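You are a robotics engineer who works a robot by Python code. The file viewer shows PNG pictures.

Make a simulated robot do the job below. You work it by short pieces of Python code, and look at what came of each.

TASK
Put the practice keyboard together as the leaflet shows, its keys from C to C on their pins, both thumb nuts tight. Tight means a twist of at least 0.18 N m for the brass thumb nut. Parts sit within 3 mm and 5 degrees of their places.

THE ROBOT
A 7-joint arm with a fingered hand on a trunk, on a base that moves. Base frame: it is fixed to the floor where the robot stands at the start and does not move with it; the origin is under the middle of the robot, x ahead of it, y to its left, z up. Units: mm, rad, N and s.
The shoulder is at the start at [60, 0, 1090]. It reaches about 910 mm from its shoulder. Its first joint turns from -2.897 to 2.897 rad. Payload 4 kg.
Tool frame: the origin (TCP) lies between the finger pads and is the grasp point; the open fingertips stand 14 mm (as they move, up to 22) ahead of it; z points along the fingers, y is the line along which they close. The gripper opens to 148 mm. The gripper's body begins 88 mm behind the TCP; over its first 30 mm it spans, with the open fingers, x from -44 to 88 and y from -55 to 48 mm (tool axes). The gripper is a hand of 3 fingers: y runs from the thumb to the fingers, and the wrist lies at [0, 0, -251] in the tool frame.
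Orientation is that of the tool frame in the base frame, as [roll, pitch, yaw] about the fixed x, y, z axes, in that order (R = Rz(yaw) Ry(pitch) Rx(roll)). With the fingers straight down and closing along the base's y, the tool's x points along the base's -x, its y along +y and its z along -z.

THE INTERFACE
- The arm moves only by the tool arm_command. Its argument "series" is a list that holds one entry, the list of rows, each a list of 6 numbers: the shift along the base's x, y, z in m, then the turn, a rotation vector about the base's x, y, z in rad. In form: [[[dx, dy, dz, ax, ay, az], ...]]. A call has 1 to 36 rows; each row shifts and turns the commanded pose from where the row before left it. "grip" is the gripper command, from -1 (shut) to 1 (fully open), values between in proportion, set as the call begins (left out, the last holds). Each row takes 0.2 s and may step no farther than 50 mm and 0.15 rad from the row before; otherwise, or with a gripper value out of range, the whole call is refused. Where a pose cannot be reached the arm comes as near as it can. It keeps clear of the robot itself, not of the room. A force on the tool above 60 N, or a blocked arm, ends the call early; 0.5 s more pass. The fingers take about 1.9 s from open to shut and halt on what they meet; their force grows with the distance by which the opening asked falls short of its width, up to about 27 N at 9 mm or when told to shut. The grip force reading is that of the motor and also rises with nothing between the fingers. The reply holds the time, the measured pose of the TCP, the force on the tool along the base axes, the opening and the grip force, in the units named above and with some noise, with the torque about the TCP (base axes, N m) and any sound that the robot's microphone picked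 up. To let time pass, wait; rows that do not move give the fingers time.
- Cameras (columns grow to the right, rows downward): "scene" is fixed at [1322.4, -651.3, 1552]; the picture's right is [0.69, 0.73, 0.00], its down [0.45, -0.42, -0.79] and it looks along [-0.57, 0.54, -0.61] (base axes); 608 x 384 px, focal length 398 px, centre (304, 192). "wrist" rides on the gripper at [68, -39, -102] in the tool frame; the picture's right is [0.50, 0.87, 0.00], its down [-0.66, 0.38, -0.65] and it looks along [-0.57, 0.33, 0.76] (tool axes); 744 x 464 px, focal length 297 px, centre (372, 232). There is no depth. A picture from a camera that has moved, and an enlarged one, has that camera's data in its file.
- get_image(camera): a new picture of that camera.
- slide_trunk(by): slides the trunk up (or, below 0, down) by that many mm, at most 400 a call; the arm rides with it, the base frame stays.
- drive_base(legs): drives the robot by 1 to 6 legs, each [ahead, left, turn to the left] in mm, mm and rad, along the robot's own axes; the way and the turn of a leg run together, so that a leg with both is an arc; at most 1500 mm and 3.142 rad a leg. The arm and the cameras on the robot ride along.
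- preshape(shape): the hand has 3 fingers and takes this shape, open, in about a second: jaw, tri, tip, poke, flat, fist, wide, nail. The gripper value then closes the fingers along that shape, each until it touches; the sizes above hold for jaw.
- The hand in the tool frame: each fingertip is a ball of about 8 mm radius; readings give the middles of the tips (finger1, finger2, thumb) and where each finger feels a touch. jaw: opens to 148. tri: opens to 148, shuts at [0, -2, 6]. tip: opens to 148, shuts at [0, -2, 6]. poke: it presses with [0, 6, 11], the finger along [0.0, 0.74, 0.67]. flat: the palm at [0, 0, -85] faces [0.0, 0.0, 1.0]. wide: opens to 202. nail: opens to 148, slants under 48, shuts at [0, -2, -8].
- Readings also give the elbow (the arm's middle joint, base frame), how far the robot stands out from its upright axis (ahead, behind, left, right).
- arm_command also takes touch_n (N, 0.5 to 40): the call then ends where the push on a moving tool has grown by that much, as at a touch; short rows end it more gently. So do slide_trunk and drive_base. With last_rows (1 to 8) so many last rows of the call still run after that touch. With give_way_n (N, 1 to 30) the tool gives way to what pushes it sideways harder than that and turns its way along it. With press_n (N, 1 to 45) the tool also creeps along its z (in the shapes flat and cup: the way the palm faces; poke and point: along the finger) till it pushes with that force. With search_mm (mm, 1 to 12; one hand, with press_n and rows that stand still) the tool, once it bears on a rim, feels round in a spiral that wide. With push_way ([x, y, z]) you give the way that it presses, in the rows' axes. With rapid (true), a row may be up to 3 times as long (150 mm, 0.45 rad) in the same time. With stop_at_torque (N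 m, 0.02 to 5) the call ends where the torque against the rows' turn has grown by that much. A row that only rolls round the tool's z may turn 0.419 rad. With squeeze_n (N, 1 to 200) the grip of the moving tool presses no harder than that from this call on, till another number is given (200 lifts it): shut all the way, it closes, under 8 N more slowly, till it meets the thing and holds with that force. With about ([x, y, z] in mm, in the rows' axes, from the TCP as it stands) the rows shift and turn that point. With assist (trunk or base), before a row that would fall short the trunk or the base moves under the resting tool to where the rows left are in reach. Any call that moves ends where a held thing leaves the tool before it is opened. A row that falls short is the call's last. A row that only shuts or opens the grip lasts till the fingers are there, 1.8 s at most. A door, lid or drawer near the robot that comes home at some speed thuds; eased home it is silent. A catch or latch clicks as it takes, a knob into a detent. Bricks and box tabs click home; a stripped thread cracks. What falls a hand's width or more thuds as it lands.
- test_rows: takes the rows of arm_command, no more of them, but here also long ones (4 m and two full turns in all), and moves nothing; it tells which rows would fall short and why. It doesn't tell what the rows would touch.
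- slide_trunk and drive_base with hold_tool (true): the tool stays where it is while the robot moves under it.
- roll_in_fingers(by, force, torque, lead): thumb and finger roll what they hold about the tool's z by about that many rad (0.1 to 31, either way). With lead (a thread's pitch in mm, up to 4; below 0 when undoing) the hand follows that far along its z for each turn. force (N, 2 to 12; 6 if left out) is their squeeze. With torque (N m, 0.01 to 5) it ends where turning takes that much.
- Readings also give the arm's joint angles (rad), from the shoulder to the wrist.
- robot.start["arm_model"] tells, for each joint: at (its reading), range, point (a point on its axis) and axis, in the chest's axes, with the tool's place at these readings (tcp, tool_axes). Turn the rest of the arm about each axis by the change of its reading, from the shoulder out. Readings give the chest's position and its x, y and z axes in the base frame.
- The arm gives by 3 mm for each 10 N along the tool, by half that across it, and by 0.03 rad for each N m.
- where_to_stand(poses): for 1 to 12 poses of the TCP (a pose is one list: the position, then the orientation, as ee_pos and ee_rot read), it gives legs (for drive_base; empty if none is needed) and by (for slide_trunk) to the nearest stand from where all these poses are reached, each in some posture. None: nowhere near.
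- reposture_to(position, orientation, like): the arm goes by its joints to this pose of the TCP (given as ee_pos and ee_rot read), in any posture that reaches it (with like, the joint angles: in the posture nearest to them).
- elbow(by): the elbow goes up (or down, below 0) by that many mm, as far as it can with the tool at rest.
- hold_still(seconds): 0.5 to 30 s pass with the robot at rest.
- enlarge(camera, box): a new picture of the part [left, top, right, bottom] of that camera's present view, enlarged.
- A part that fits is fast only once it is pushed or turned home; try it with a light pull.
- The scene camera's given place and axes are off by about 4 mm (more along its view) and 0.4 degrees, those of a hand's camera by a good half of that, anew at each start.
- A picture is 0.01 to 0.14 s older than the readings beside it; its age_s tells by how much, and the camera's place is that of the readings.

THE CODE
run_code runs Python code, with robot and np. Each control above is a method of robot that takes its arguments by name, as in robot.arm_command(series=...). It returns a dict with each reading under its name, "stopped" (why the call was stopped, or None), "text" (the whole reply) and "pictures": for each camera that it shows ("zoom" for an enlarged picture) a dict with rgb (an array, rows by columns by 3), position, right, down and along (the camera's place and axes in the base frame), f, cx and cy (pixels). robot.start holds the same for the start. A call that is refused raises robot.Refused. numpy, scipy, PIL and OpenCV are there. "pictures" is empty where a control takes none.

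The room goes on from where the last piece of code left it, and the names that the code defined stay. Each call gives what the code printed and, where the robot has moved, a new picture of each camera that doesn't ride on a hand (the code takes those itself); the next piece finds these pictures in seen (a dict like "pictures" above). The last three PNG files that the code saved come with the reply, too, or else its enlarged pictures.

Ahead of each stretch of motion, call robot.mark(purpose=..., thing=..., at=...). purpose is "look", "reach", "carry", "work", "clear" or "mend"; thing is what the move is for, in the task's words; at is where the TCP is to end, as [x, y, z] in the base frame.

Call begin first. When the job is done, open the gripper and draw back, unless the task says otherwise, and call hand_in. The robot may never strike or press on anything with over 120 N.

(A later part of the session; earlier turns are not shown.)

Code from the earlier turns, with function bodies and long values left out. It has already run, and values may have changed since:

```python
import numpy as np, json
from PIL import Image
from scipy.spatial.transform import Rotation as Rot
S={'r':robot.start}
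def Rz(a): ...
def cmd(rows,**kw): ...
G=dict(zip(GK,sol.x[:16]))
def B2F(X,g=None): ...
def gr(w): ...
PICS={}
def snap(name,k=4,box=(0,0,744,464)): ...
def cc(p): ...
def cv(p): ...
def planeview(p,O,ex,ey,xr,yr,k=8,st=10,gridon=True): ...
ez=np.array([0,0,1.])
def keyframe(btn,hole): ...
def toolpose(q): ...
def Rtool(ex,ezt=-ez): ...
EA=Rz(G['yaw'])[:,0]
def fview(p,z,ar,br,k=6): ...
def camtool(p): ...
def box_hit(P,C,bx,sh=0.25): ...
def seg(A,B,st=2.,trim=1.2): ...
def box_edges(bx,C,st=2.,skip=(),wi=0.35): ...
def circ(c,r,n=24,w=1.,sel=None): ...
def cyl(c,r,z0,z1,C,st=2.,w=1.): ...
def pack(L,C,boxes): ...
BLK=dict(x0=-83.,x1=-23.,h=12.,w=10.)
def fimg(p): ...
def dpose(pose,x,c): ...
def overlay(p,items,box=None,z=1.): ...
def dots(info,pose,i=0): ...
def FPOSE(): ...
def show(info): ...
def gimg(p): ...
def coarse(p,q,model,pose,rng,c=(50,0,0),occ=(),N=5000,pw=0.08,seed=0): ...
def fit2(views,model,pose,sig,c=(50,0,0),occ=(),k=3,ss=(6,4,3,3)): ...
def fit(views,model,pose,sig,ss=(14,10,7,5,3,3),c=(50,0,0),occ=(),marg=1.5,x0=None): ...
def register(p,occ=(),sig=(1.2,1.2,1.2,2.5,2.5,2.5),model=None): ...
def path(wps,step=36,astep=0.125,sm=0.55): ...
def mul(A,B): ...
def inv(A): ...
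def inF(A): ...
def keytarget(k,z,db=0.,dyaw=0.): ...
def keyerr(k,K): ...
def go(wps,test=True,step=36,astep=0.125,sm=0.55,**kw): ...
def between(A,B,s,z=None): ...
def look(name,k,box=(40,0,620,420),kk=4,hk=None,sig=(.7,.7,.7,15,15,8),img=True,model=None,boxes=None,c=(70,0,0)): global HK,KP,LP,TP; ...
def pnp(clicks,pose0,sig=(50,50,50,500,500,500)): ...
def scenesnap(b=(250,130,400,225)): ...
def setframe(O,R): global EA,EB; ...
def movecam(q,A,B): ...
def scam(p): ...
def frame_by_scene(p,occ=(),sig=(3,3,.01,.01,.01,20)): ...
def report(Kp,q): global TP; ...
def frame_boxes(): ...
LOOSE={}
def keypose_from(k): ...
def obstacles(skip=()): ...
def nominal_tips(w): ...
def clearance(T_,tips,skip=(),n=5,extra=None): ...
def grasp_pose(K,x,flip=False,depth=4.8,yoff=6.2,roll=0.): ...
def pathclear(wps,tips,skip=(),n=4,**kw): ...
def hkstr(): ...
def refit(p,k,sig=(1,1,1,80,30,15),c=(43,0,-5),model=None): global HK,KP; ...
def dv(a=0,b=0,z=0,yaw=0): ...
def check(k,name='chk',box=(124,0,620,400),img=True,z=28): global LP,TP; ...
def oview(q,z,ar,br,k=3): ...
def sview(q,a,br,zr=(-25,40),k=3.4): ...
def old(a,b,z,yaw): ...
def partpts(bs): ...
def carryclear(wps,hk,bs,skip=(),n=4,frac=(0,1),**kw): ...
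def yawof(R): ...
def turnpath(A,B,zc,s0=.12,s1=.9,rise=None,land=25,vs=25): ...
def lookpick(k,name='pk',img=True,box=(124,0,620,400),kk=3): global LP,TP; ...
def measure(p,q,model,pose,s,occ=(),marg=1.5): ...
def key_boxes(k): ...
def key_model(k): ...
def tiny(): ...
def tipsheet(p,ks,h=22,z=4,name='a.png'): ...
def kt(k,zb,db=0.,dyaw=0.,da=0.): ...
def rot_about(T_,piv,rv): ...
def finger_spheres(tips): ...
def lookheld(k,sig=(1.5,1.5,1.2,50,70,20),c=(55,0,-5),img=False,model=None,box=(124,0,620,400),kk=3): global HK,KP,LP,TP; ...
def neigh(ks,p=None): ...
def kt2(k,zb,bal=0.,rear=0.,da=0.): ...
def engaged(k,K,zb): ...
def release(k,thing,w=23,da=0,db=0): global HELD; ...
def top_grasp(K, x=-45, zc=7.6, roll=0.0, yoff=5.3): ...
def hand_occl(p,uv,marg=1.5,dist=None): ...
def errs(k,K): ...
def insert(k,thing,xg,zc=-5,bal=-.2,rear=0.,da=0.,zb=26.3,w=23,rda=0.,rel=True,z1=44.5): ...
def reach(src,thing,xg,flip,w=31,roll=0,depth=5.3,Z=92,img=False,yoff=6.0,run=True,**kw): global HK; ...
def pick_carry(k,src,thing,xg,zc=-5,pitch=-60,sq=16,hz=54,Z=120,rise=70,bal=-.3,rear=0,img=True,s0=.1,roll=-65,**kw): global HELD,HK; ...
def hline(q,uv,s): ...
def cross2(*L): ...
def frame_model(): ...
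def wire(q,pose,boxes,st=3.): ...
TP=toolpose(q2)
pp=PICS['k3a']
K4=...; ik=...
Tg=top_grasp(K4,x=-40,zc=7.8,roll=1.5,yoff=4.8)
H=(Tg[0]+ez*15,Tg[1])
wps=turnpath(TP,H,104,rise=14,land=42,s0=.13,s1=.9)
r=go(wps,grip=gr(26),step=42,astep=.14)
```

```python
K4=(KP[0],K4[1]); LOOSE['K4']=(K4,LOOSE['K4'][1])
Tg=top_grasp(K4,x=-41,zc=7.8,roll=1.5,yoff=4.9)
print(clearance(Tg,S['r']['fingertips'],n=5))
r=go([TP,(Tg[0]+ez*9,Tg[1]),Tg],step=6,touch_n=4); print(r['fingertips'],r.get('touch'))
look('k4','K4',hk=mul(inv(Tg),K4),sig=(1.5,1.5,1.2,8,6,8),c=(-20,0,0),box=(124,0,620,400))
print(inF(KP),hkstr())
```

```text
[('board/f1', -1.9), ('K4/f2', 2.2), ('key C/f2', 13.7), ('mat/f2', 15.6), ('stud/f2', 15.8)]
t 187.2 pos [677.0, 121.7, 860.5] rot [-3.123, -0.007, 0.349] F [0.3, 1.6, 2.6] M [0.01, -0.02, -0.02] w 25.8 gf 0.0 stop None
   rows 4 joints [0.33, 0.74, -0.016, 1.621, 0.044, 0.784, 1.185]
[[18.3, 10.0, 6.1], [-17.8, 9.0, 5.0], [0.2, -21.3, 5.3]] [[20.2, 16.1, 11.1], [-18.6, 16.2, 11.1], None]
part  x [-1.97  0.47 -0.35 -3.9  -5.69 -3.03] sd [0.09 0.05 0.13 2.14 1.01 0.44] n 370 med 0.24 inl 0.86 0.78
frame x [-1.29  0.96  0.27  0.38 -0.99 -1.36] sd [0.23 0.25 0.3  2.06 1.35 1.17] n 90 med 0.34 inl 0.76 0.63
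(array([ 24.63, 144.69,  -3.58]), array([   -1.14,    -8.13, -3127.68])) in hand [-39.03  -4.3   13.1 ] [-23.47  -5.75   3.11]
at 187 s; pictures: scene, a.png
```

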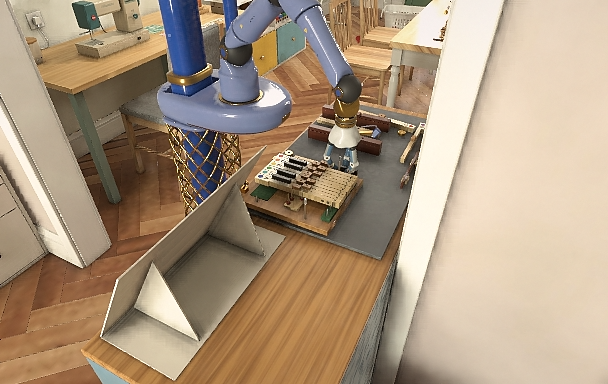

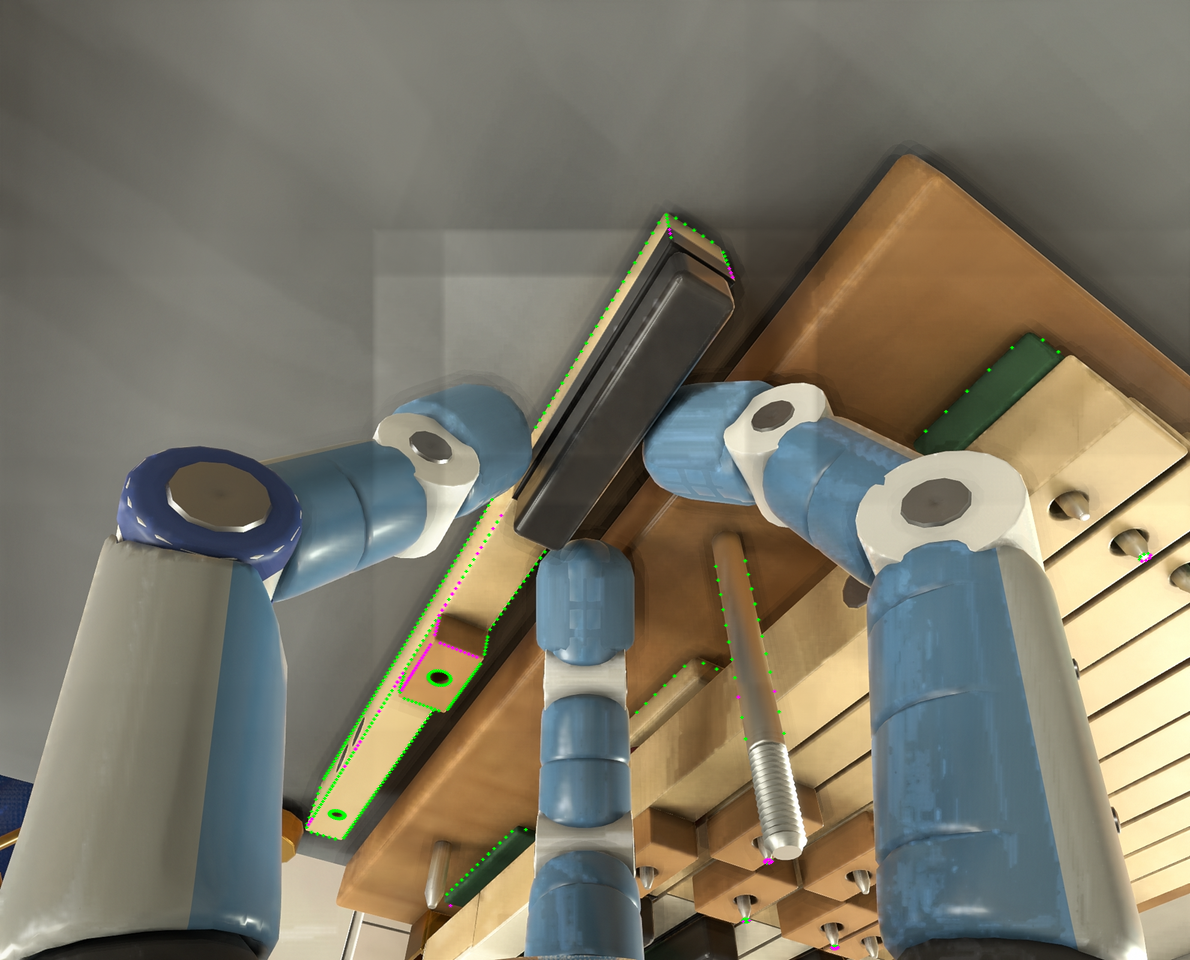

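```python
r=cmd([dv(4.2,0.2,0.2)])
TP=(TP[0]+EA*4.2,TP[1]); HK=mul(inv(TP),KP); print(hkstr(),r['fingertips'])
# predicted hold and carry
HK0=HK; xg=-43.2; zc=8
g=HK[0]+HK[1]@[xg,0,zc]; Rb=np.diag([-1,1,-1.]) if HK[1][0,0]<0 else np.diag([1,-1,-1.])
R=Rot.from_rotvec([-.06,0,0]).as_matrix()@Rb@Rot.from_rotvec([0,.15,0]).as_matrix()
HK=(np.array([g[0],-5.5,g[2]-.7])-R@[xg,0,zc],R)
Tg=kt2('A#',64,-.5,0); wps=turnpath(TP,Tg,150,s0=.1,s1=.9,land=18,rise=105)
print(B2F(Tg[0]),yawof(Tg[1]),Rz(G['yaw']).T@Tg[1][:,2])
print(robot.test_rows(series=[path(wps,38,.14)[:36]])['text'],len(path(wps,38,.14)))
print(pathclear(wps,nominal_tips(8),skip=('K4',),n=4),carryclear(wps,HK,key_boxes('A#'),skip=('K4',),n=6))
HK=HK0
```

```text
t 187.9 pos [680.3, 124.0, 859.6] rot [-3.122, -0.005, 0.347] F [-0.9, 1.9, -0.6] M [0.03, -0.02, -0.02] w 24.6 gf 0.0 stop None
in hand [-43.23  -4.37  13.08] [-23.47  -5.75   3.11] [[18.3, 10.0, 6.1], [-19.0, 8.6, 6.1], [0.2, -21.3, 5.3]]
[-43.86 -45.47  94.24] 0.31830988618378864 [ 0.15 -0.06 -0.99]
every row is in reach
fingertips at the last pose, as now bent (base frame): [[619.0, -86.0, 935.0], [654.0, -75.0, 941.0], [645.0, -109.0, 940.0]] 30
[('board/f2', 4.7), ('stud/f2', 13.1), ('key C/f2', 19.1), ('mat/f2', 20.2)] [('stud', 27.1), ('leaflet', 31.3), ('dowel', 35.6), ('pin A#', 41.7), ('key C', 41.9), ('pin B', 42.0)]
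at 188 s; pictures: scene
```

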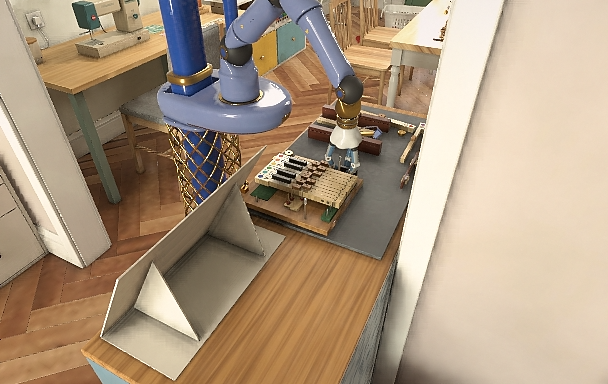

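```python
pick_carry('A#','K4','A# key',-43.2,zc=8,pitch=150,sq=18,hz=64,Z=150,rise=105,bal=-.5,rear=0,roll=-60)
```

```text
t 189.4 pos [681.4, 122.2, 860.6] rot [-3.123, -0.007, 0.349] F [-0.5, 0.0, -0.2] M [-0.04, 0.05, 0.02] w 13.5 gf 18.4 stop None
[[4.8, 6.3, 3.4], [-6.7, 6.4, 3.0], [0.9, -14.8, 5.1]]
-179.0287462839597 0.31830988618378864 [('board/f1', 6.4), ('stud/f2', 11.1), ('key C/f2', 19.4)] [('stud', 27.1), ('leaflet', 31.3), ('dowel', 35.6)]
t 195.9 pos [638.8, -88.4, 943.1] rot [-3.079, 0.148, -2.815] F [1.6, 0.1, -0.4] M [-0.06, 0.08, -0.05] w 13.7 gf 18.1 stop None
   rows 30 joints [1.21, 0.59, 0.576, 1.723, -0.367, 0.784, -2.051]
[[3.7, 6.8, 4.0], [-6.7, 6.4, 3.0], [0.2, -16.1, 5.3]]
part  x [  0.97   0.68   1.27 -26.09 -23.93 -42.57] sd [0.12 0.07 0.17 2.6  1.09 0.48] n 381 med 0.50 inl 0.72 0.78
frame x [ 0.22  1.55 -0.39 -0.52 -0.4   0.57] sd [0.24 0.33 0.38 1.48 1.51 0.78] n 229 med 0.72 inl 0.79 0.62
bal [ 2.85 -4.42 65.83] rear [ 2.73 -8.69 67.89] front b,z [ 0.71 63.36] rot [-28.01 -22.27 -47.83]
in hand [-42.95  -6.12  16.91] [-30.69 127.2   36.72]
at 196 s; pictures: scene, a.png
```

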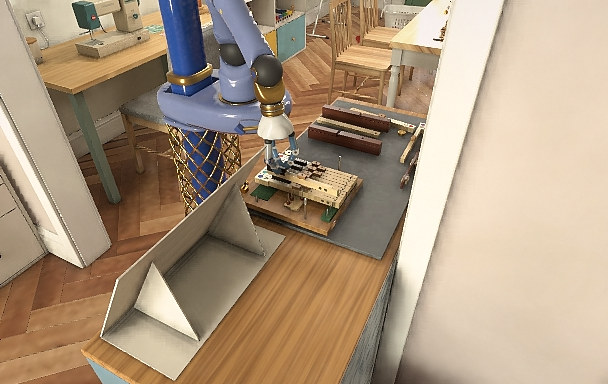

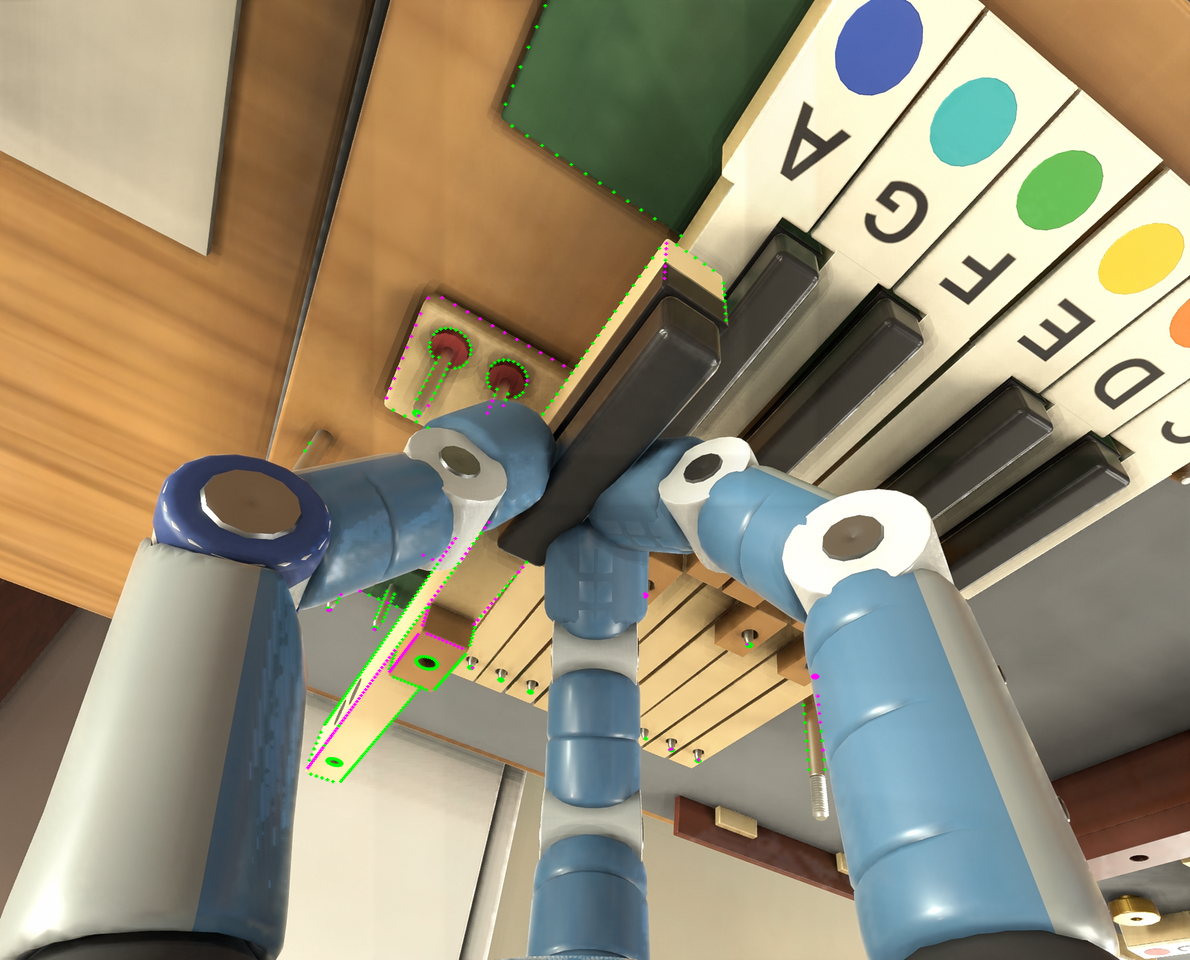

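```python
insert('A#','A# key',-43,zc=8,bal=-.3,rear=0.,zb=22.5,w=21,z1=45)
```

```text
t 197.5 pos [636.9, -89.1, 926.2] rot [-3.103, 0.13, -2.762] F [0.1, -0.1, -1.1] M [0.0, 0.02, 0.02] w 13.7 gf 18.5 stop None
   rows 6 joints [1.218, 0.641, 0.579, 1.705, -0.379, 0.792, -2.112]
part  x [-0.   -0.01  0.05 -0.57  7.23 -1.08] sd [0.11 0.08 0.17 2.62 1.07 0.47] n 380 med 0.58 inl 0.73 0.8
frame x [-0.12  1.55 -0.36  0.31 -0.03 -1.24] sd [0.19 0.28 0.27 1.34 1.17 0.71] n 232 med 0.62 inl 0.84 0.56
bal [-0.26 -0.54 46.08] rear [-0.26  0.09 45.77] front b,z [-1.29 46.45] rot [-2.81  3.39  6.97]
in hand [-42.85  -6.17  17.16] [-30.19 134.45  37.65]
t 199.0 pos [635.2, -89.0, 902.2] rot [-3.103, 0.13, -2.762] F [0.4, 1.1, -0.8] M [-0.01, 0.01, 0.06] w 13.7 gf 18.4 stop None
   rows 6 joints [1.203, 0.677, 0.557, 1.724, -0.403, 0.737, -2.094]
[[3.7, 6.8, 4.0], [-6.7, 6.4, 3.0], [0.2, -16.1, 5.3]]
part  x [ -0.1   -0.07   0.15   3.9  -35.63   1.25] sd [0.11 0.08 0.16 2.61 1.07 0.49] n 374 med 0.45 inl 0.78 0.77
frame x [-0.6   0.17 -0.46  0.05  0.18 -1.41] sd [0.15 0.22 0.22 1.2  1.03 0.67] n 191 med 0.52 inl 0.83 0.51
bal [ 0.37  0.12 24.85] rear [ 0.31  0.9  27.86] front b,z [-0.81 21.24] rot [  1.38 -33.39   8.61]
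in hand [-43.23  -6.22  15.51] [-33.48  98.74  37.19]
[('key G#/f1', 1.2), ('key A/f1', 6.6), ('key A/f2', 12.2)]
t 200.8 pos [635.4, -89.8, 924.6] rot [-3.103, 0.132, -2.761] F [0.3, -0.3, 1.6] M [0.01, 0.01, -0.02] w 21.1 gf 0.0 stop None
frame x [-1.36  0.26  0.19  0.45  1.11 -0.37] sd [0.17 0.25 0.24 1.18 1.03 0.68] n 253 med 0.55 inl 0.83
key x [ 0.09  0.15 -0.02  1.61 -0.4   9.61] sd [0.15 0.05 0.14 2.93 1.47 0.55] n 262 med 0.35 inl 0.76 0.63
A# bal [ 0.1  -0.06  9.97] rear [ 0.09  0.81 10.01] front b,z [-1.1   9.93] rot [ 1.61 -0.4   9.61]
at 201 s; pictures: scene, t.png, a.png
```

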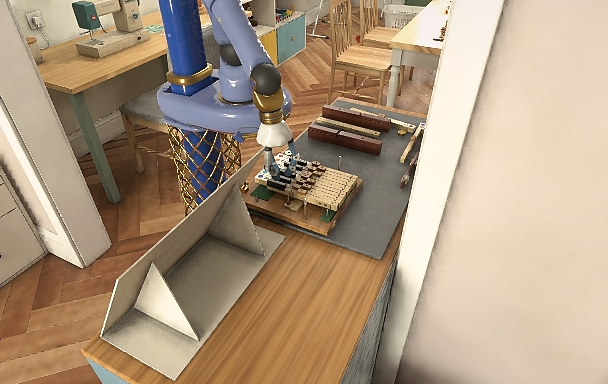

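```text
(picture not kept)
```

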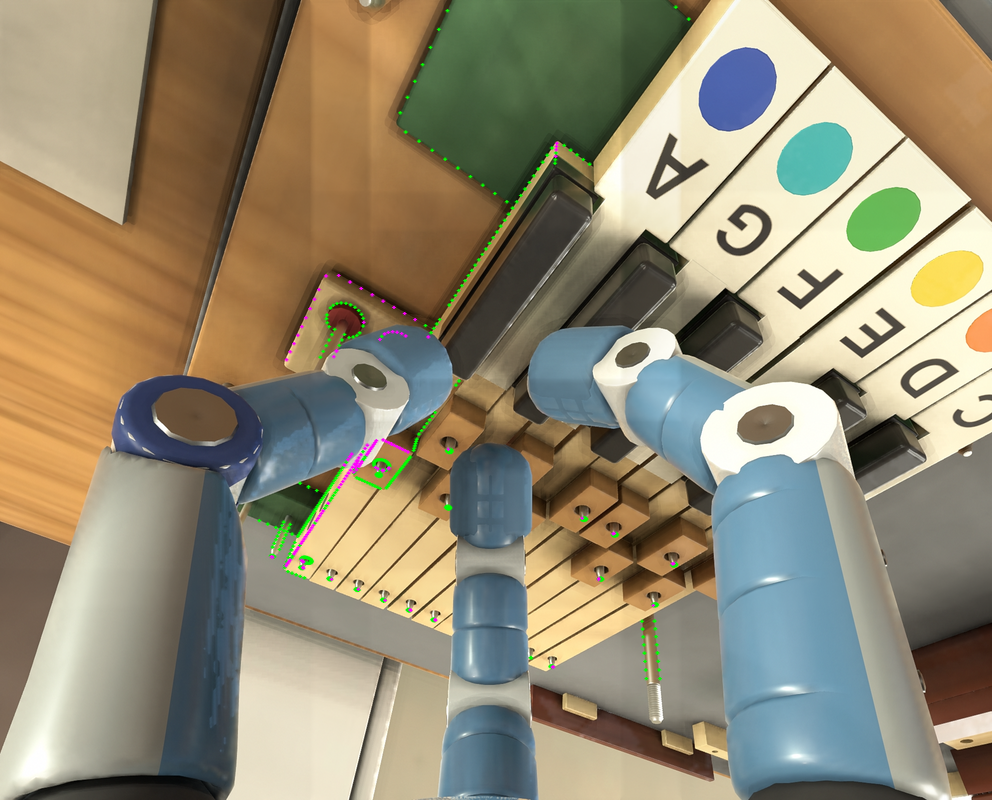

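```python
HKs=HK
def holdpred(flip,xg,zc=-5,roll=-55,pitch=-60,yaw=30,y=-6.5):
    Rb=np.diag([-1,1,-1.]) if flip else np.diag([1,-1,-1.])
    R=Rot.from_rotvec([roll/1000,0,yaw/1000]).as_matrix()@Rb@Rot.from_rotvec([0,pitch/1000,0]).as_matrix()
    return (np.array([0,y,4.6])-R@[xg,0,zc],R)
for xg in (44,48,60,78,82,86,90):
    Tg=grasp_pose(LOOSE['B'][0],xg,flip=True,depth=5.3,yoff=6)
    HK=holdpred(True,xg,pitch=-1.5*(xg-20)); Tp=kt2('B',26.3)
    print(xg,B2F(Tg[0]),yawof(Tg[1]),clearance(Tg,nominal_tips(29),n=4,skip=('mat','B'))); print('    place',clearance(Tp,nominal_tips(22),n=5))
HK=HKs
```

```text
44 [210.48 380.84  -2.4 ] -89.21320495145854 [('name/f1', -2.1), ('mat/f1', 4.1), ('slip/f2', 6.5), ('ch1/th', 54.8)]
    place [('pin A#/f1', -7.6), ('key A#/f1', -7.5), ('key A#/f2', 0.3), ('key A/f2', 1.3), ('key A/f1', 5.7)]
48 [210.54 376.84  -2.4 ] -89.21320495145854 [('name/f1', -2.1), ('mat/f1', 4.1), ('slip/f2', 4.6), ('ch1/th', 51.5)]
    place [('key A#/f1', -7.4), ('pin A#/f1', -5.5), ('key A#/f2', 0.2), ('key A/f2', 1.3), ('stud/th', 6.2)]
60 [210.7  364.84  -2.4 ] -89.21320495145854 [('name/f1', -2.1), ('slip/f2', 3.4), ('mat/f1', 4.1), ('ch1/th', 42.1)]
    place [('key A#/f1', -2.0), ('key A#/f2', -0.0), ('key A/f2', 1.0), ('stud/th', 1.1), ('pin A#/f1', 4.8)]
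78 [210.95 346.84  -2.4 ] -89.21320495145854 [('name/f1', -2.1), ('slip/f2', 3.4), ('mat/f1', 4.1), ('ch1/th', 30.5)]
    place [('key A#/f2', -0.5), ('key A/f2', 0.6), ('stud/th', 7.8), ('rpin A#/f2', 10.3), ('rpin A/f2', 10.5)]
82 [211.   342.84  -2.4 ] -89.21320495145854 [('name/f1', -1.9), ('slip/f2', 3.4), ('mat/f1', 4.1), ('ch1/th', 28.5)]
    place [('key A#/f2', -0.6), ('key A/f2', 0.6), ('rpin A#/f2', 7.0), ('rpin A/f2', 7.7), ('key G#/f2', 11.1)]
86 [211.06 338.84  -2.4 ] -89.21320495145854 [('name/f1', -0.4), ('slip/f2', 2.5), ('mat/f1', 4.1), ('ch1/th', 26.8)]
    place [('key A#/f2', -0.7), ('key A/f2', 0.5), ('rpin A#/f2', 3.7), ('rpin A/f2', 5.2), ('key G#/f2', 11.0)]
90 [211.11 334.84  -2.4 ] -89.21320495145854 [('name/f1', 1.9), ('slip/f2', 2.3), ('mat/f1', 4.1), ('ch1/th', 25.5)]
    place [('key A#/f2', -0.8), ('key A/f2', 0.4), ('rpin A#/f2', 0.4), ('rpin A/f2', 3.1), ('rpin B/f2', 9.1)]
at 201 s; pictures: none, as the robot has not moved
```

```python
for roll in (4,6,8):
    Tg=grasp_pose(LOOSE['B'][0],78,flip=True,depth=5.6,yoff=6,roll=roll); print(roll,Rz(G['yaw']).T@Tg[1][:,2],clearance(Tg,nominal_tips(27),n=5))
Tg=grasp_pose(LOOSE['B'][0],78,flip=True,depth=5.6,yoff=6,roll=6); H=(Tg[0]+ez*26,Tg[1])
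wps=turnpath(TP,H,104,rise=14,land=36,s0=.13,s1=.9)
print(pathclear(wps,nominal_tips(27),n=5))
robot.mark(purpose='reach',thing='B key',at=list(Tg[0]))
r=go(wps,grip=gr(27),step=42,astep=.14); print(r['fingertips'])
K,HK=lookpick('B',img=False,box=(60,0,680,440),kk=3); p=LP;q=p['q']
print(inF(K),inF(LOOSE['B'][0]))
it=[(wire(q,*LOOSE[k],st=2),c) for k,c in [('slip',(0,255,255)),('name',(255,0,255))]]+[(wire(q,K,key_boxes('B'),st=2),(0,255,0))]
Image.fromarray(overlay(p,it,None,.7)).save('a.png')
```

```text
4 [ 0.07  0.   -1.  ] [('name/f1', 0.5), ('B/th', 1.1), ('mat/th', 2.7), ('slip/f2', 5.2), ('ch1/th', 27.0)]
6 [ 0.1   0.   -0.99] [('B/th', 1.0), ('name/f1', 1.8), ('mat/th', 2.2), ('slip/f2', 5.9), ('ch1/th', 25.2)]
8 [ 0.14  0.   -0.99] [('B/th', 1.0), ('mat/th', 1.6), ('name/f1', 3.1), ('slip/f2', 6.6), ('ch1/th', 23.6)]
[('name/f1', 11.8), ('B/th', 12.3), ('slip/f2', 15.1), ('key G#/f1', 22.0), ('stud/th', 22.3)]
t 204.5 pos [749.0, 366.2, 873.5] rot [3.031, -0.001, 1.909] F [-0.3, 0.8, 0.3] M [-0.01, -0.03, 0.0] w 26.7 gf 0.0 stop None
   rows 17 joints [0.016, 0.99, 0.169, 1.091, -0.178, 0.965, 0.162]
[[18.9, 10.6, 5.7], [-18.0, 10.1, 6.5], [-0.1, -21.6, 6.9]]
x [ 0.12 -0.08  1.23  8.76 -1.62 -1.59] sd [0.05 0.1  0.28 3.02 3.23 1.23] n 272 med 0.38 inl 0.90 0.87 key in tool [75.18 -9.58 25.25] [99.81 -2.44 -8.34]
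(array([203.87, 424.63,  -1.44]), array([    5.65,    -8.1 , -1558.64])) (array([203.88, 424.75,  -2.6 ]), array([    0.  ,     0.  , -1557.06]))
at 205 s; pictures: scene, a.png
```

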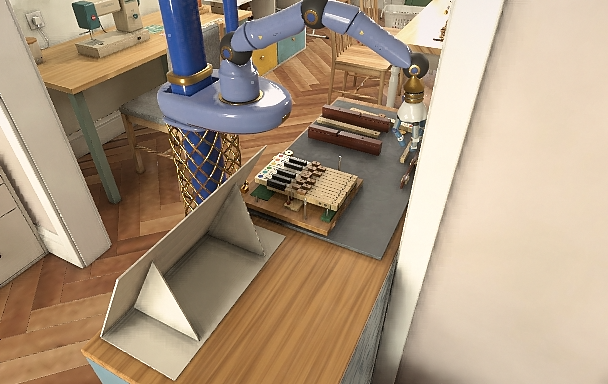

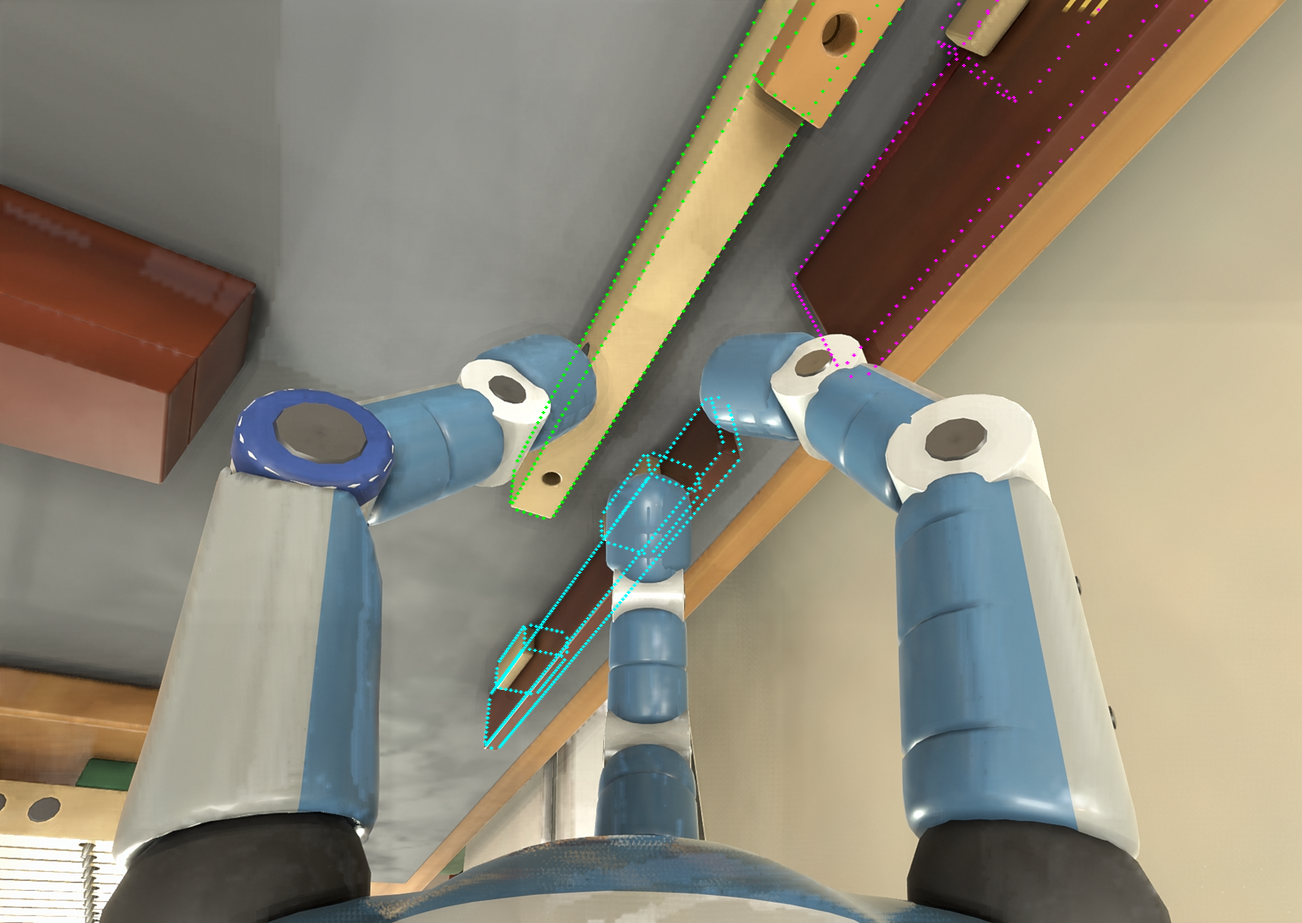

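```python
K=(K[0],LOOSE['B'][0][1]); LOOSE['B']=(K,LOOSE['B'][1])
Tg=grasp_pose(K,79,flip=True,depth=5.8,yoff=5.7,roll=6.5)
r=go([TP,(Tg[0]+ez*15,Tg[1]),(Tg[0],Tg[1],8)],step=11); print(r.get('touch'))
K,HK=lookpick('B',img=True)
```

```text
t 205.8 pos [749.7, 360.8, 847.4] rot [3.032, -0.003, 1.917] F [0.1, 0.7, 0.7] M [0.02, 0.02, 0.01] w 26.7 gf 0.1 stop None
   rows 5 joints [0.024, 1.026, 0.166, 1.105, -0.183, 0.913, 0.148]
None
x [-0.54 -1.29 -1.07 11.61  0.59 -0.98] sd [0.03 0.1  0.21 2.77 2.76 1.28] n 294 med 0.47 inl 0.88 0.88 key in tool [80.35 -5.19 -0.58] [98.7  -1.86  0.49]
at 206 s; pictures: scene, a.png
```

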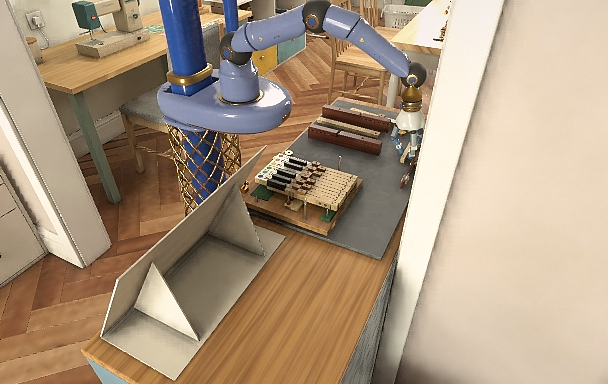

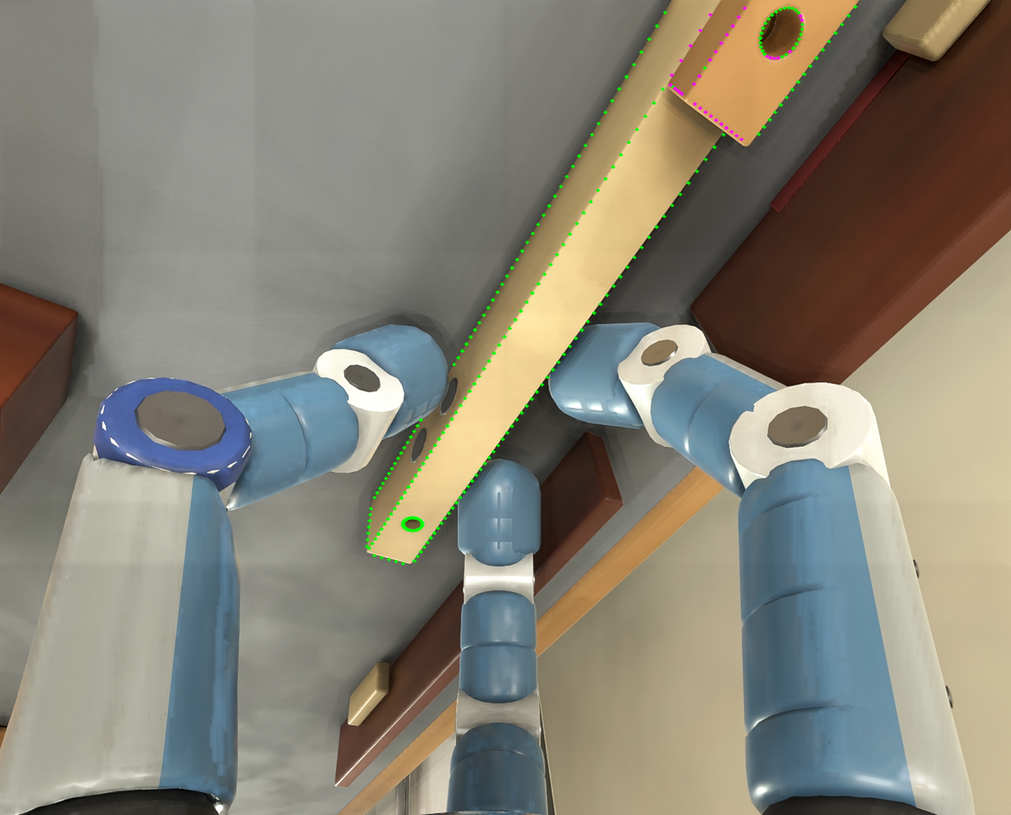

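```python
pick_carry('B','B','B key',80.4,pitch=-85,sq=18,hz=60,Z=140,rise=80,bal=-.4,rear=0,roll=-50)
```

```text
t 207.3 pos [749.6, 360.8, 847.4] rot [3.032, -0.003, 1.917] F [-0.3, 0.1, 0.6] M [0.04, 0.01, 0.0] w 12.8 gf 17.8 stop None
[[8.1, 6.2, 2.2], [-2.8, 5.8, 4.5], [-0.5, -17.2, 5.9]]
-89.23575223063935 0.19928966787159186 [('mat/th', 6.3), ('name/f1', 8.3), ('slip/f2', 11.8)] [('name', 25.7), ('pin B', 32.5), ('pin A#', 32.6)]
t 211.7 pos [762.7, -62.4, 926.6] rot [-3.1, -0.084, -2.798] F [1.0, -0.1, 0.0] M [0.05, 0.0, -0.02] w 13.0 gf 17.9 stop None
   rows 19 joints [0.759, 1.065, 0.414, 0.813, -0.447, 1.374, -2.014]
[[6.7, 5.5, 2.6], [-2.8, 5.8, 4.5], [-0.5, -17.2, 5.9]]
part  x [-1.13 -0.39  0.56 -0.21 22.13 33.21] sd [0.03 0.05 0.15 2.77 4.48 1.09] n 249 med 0.36 inl 0.70 0.77
frame x [-0.97 -0.98  1.17 -0.63  0.89 -0.67] sd [0.3  0.25 0.21 1.53 1.5  0.8 ] n 179 med 0.63 inl 0.75 0.56
bal [ 0.07 -6.19 62.38] rear [-0.03 -1.36 60.23] front b,z [-11.65  64.81] rot [ 8.06 18.99 41.87]
in hand [81.63 -8.58  3.3 ] [-48.36 -63.68 -31.6 ]
at 212 s; pictures: scene, a.png
```

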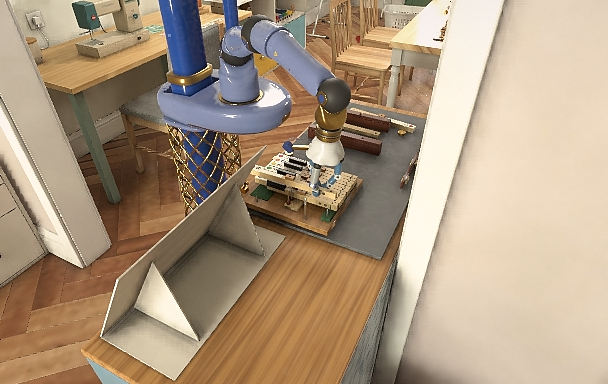

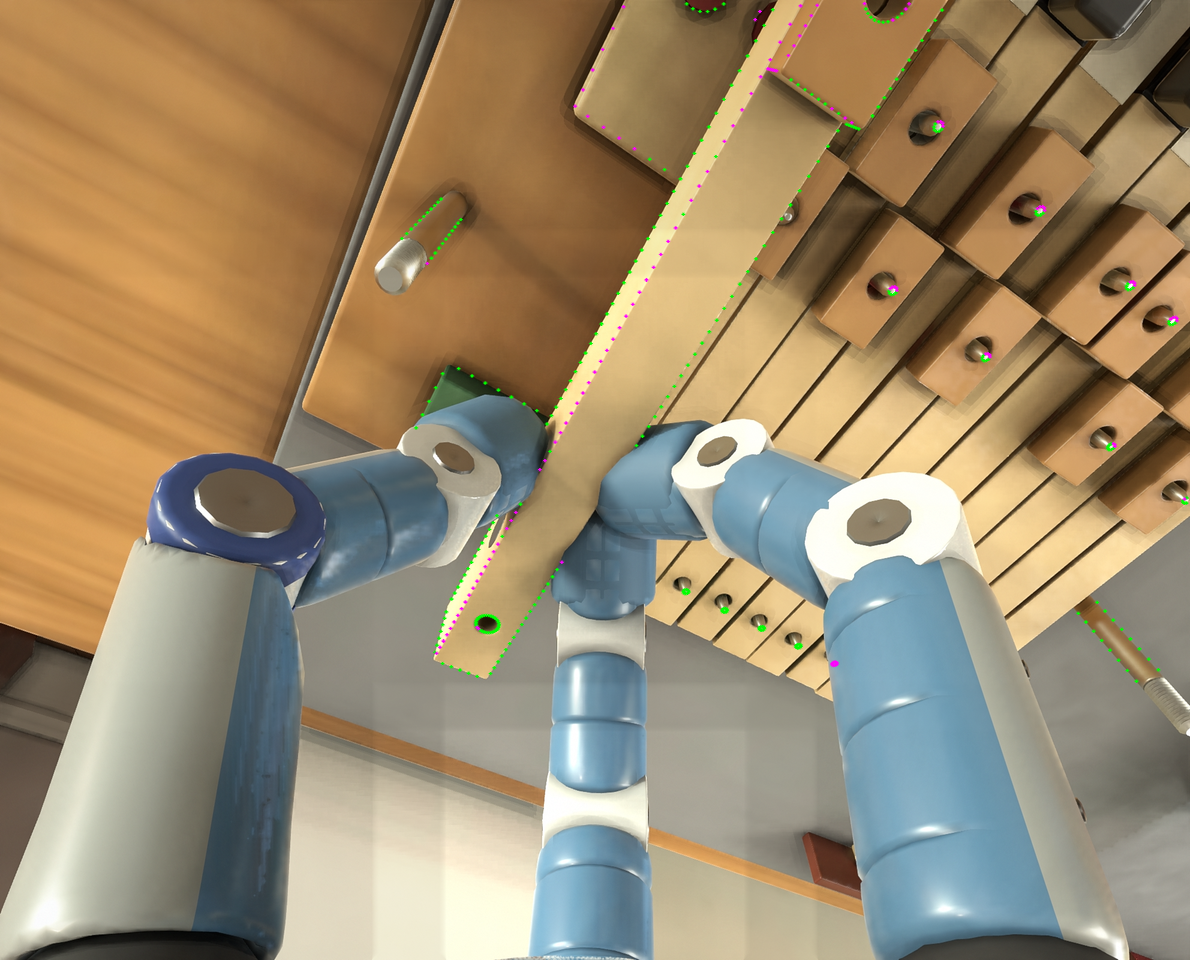

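```python
insert('B','B key',81,bal=-.45,rear=0.,zb=26.5,w=21,z1=45)
```

```text
t 213.0 pos [760.5, -59.1, 910.6] rot [-3.088, -0.067, -2.838] F [0.1, -0.8, 0.0] M [-0.01, 0.01, 0.0] w 13.0 gf 18.1 stop None
   rows 5 joints [0.766, 1.049, 0.403, 0.897, -0.445, 1.293, -1.955]
part  x [ 0.06 -0.08  0.09 -0.57 -1.49 -7.84] sd [0.03 0.04 0.14 2.7  4.19 1.08] n 242 med 0.31 inl 0.73 0.81
frame x [-0.67 -0.23  0.52 -0.03 -0.21 -0.35] sd [0.26 0.24 0.21 1.69 1.52 0.8 ] n 139 med 0.53 inl 0.78 0.58
bal [-0.07  0.26 44.49] rear [-0.06 -0.08 44.49] front b,z [ 0.65 44.48] rot [-4.85  0.12 -3.16]
in hand [81.59 -8.03  3.3 ] [-48.07 -64.99 -23.72]
t 214.3 pos [760.1, -58.3, 894.4] rot [-3.091, -0.067, -2.831] F [2.5, -0.5, 2.1] M [-0.03, 0.0, 0.02] w 13.5 gf 17.8 stop None
   rows 5 joints [0.766, 1.072, 0.4, 0.904, -0.449, 1.267, -1.958]
[[7.2, 4.5, 2.1], [-3.8, 5.2, 4.7], [-0.5, -17.2, 5.9]]
part  x [  0.55  -0.28   0.28  -8.11  96.71 -13.93] sd [0.04 0.04 0.14 2.43 2.79 0.78] n 258 med 0.47 inl 0.72 0.77
frame x [-1.55  0.8   1.02  0.73  0.3   1.35] sd [0.23 0.22 0.19 1.7  1.52 0.87] n 135 med 0.68 inl 0.79 0.55
bal [ 0.05  0.75 36.45] rear [-0.54 -0.38 24.89] front b,z [ 2.03 49.5 ] rot [ -8.86 100.87  -9.63]
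in hand [80.71 -7.48 -4.87] [-39.21  31.94 -11.83]
[('key A#/f2', -0.0), ('key A/f2', 1.7), ('rpin A#/f2', 6.9)]
NOT RELEASED
at 214 s; pictures: scene, t.png
```

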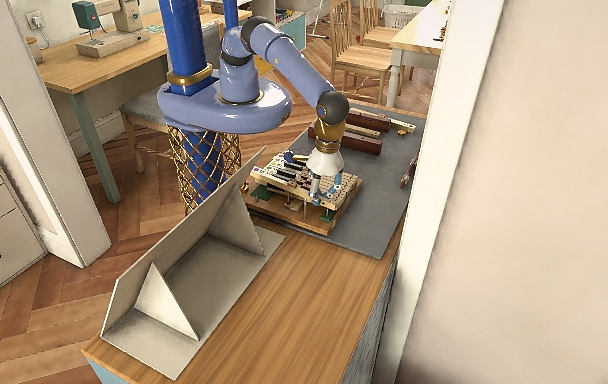

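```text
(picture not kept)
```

```python
p=snap('Bj',4,(0,0,744,464)); q,inf=register(p,occ=[(KP,key_boxes('B'))])
Image.fromarray(overlay(p,[],None,.5)).save('a.png')
s=scenesnap((260,140,380,215)); Image.fromarray(overlay(s,[],None,2)).save('b.png')
print(S['r']['text'])
```

```text
t: 214.3
ee_pos: [760.1, -58.3, 894.4]
ee_rot: [-3.091, -0.067, -2.831]
wrist_force: [2.5, -0.5, 2.1]
moment: [-0.03, 0.0, 0.02]
width: 13.5
gripper_force: 17.8
shape: jaw
fingertips: [[7.2, 4.5, 2.1], [-3.8, 5.2, 4.7], [-0.5, -17.2, 5.9]]
touch: [-, [-2.4, 1.7, 6.2], [-0.5, -12.9, 5.1]]
joint angles: [0.766, 1.072, 0.4, 0.904, -0.449, 1.267, -1.958]
elbow: [462.6, 3.2, 1218.7]
joints allow a turn about the tool's z of: [5.411, -1.222]
trunk travel left (down, up): [-526.0, 64.0]
robot x, y, heading: [115.3, 97.2, 0.335]
stands out: [627.0, 319.0, 334.0, 423.0]
chest position: [113.5, 99.6, 1091.0]
chest axes: [[0.9441, 0.3296, -0.0002], [-0.3296, 0.9441, 0.0], [0.0002, 0.0001, 1.0]]
at 214 s; pictures: a.png, b.png
```

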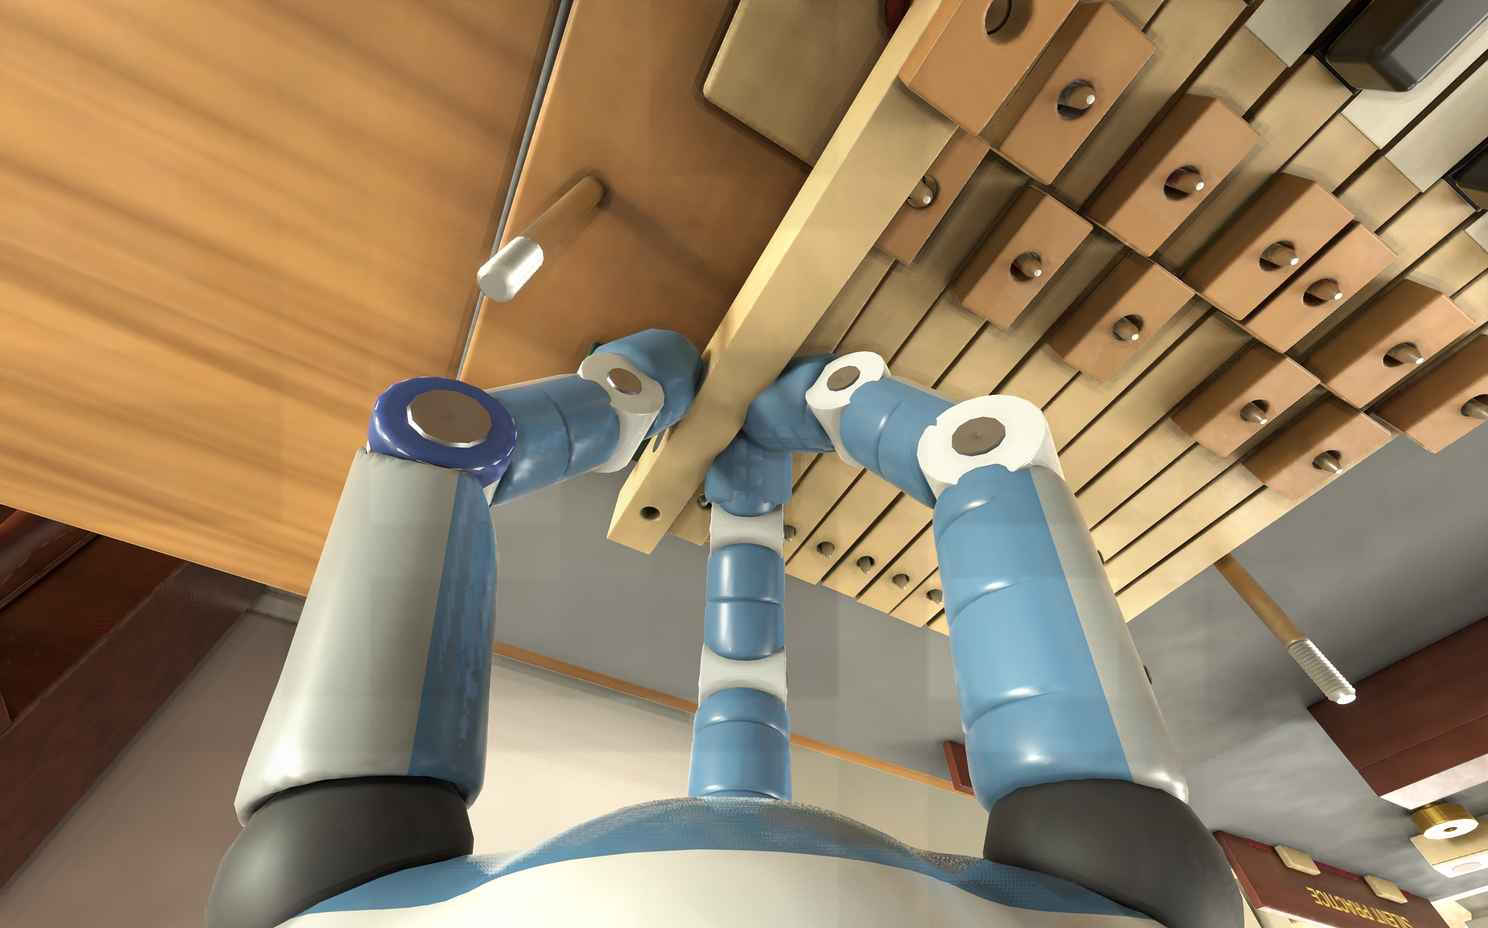

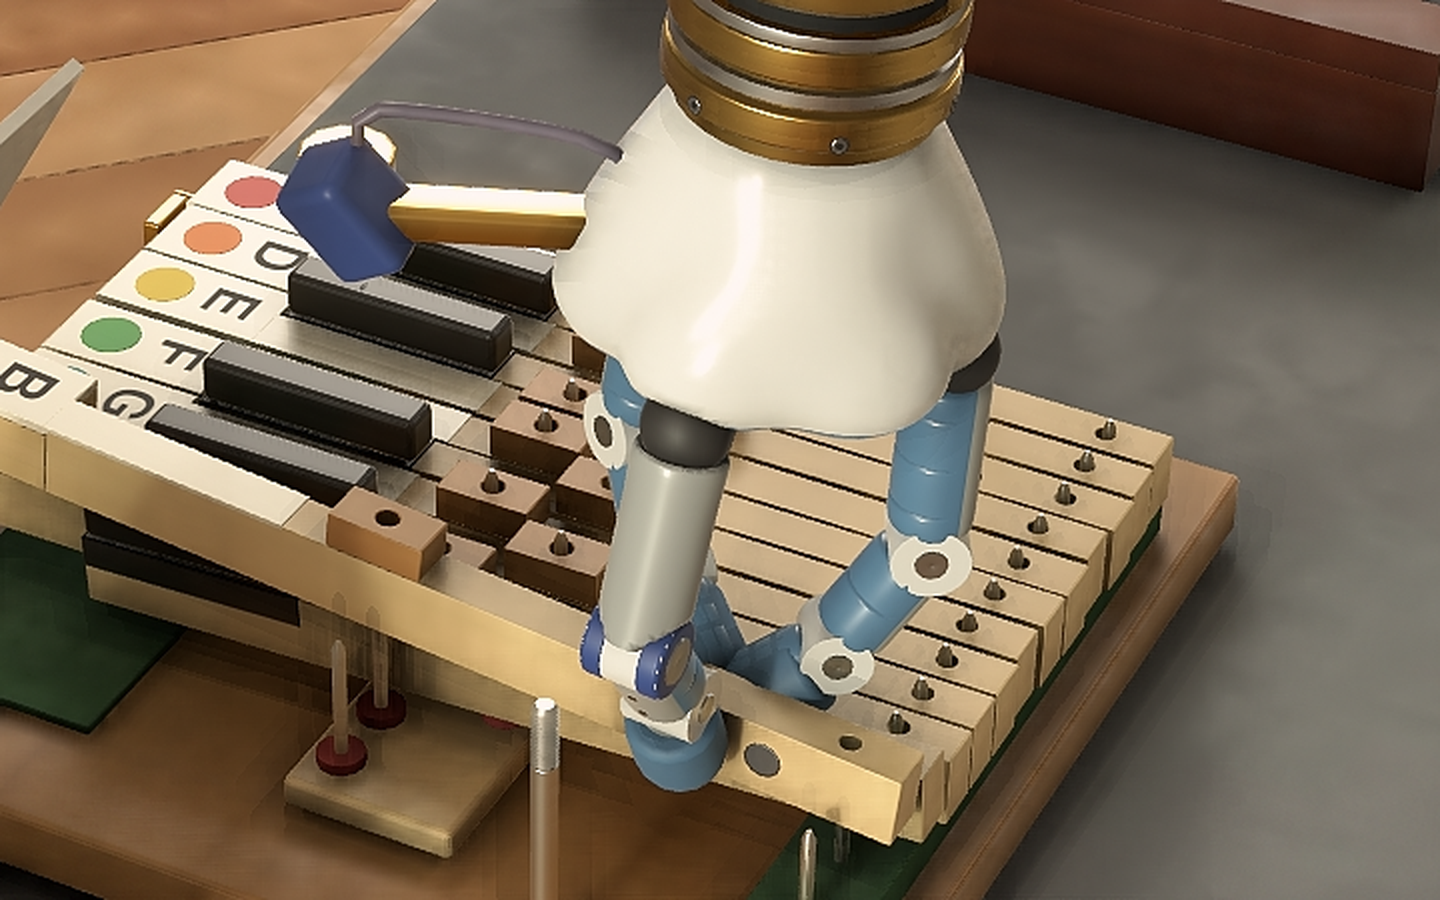

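```python
s=scenesnap((245,140,380,225)); qs=scam(s)
Fn,i=fit([(s,qs)],frame_model(),FPOSE(),(2,2,1,1,1,5),ss=(8,6,4,3),c=(0,0,0),occ=[(KP,key_boxes('B'))]); print(show(i))
qs2=movecam(qs,Fn,FPOSE())
Kb,ik=fit2([(p,p['q']),(s,qs2)],key_model('B'),KP,(1,1,1.5,15,15,8),c=(60,0,0)); print(show(ik)); print(keyerr('B',Kb))
Image.fromarray(overlay(s,dots(ik,Kb,1)+dots(i,Fn),None,1.8)).save('b.png')
HELD='B'; neigh(['A#','A'],p)
```

```text
x [-0.25  0.03  0.02  0.2  -0.31  1.31] sd [0.32 0.65 0.56 0.95 0.9  1.39] n 399 med 0.37 inl 0.87
x [-0.28  0.03  0.04 -1.92 -5.6  -1.33] sd [0.04 0.03 0.06 1.76 0.85 0.51] n 798 med 0.56 inl 0.81
bal [-0.15  0.83 36.16] rear [-0.69 -0.45 25.26] front b,z [ 2.27 48.5 ] rot [-10.87  95.27 -10.84]
   A# bal [-0.1 -0.2 10.1] rear [-0.1   0.51 10.47] front b,z [-1.06  9.65] rot [ 1.65 -4.15  7.92] n 49 inl 0.88
   A bal [ 0.75 -0.32  9.98] rear [0.74 0.11 9.89] front b,z [-0.82 10.08] rot [-0.17  0.74  3.79] n 117 inl 0.68
at 214 s; pictures: b.png
```

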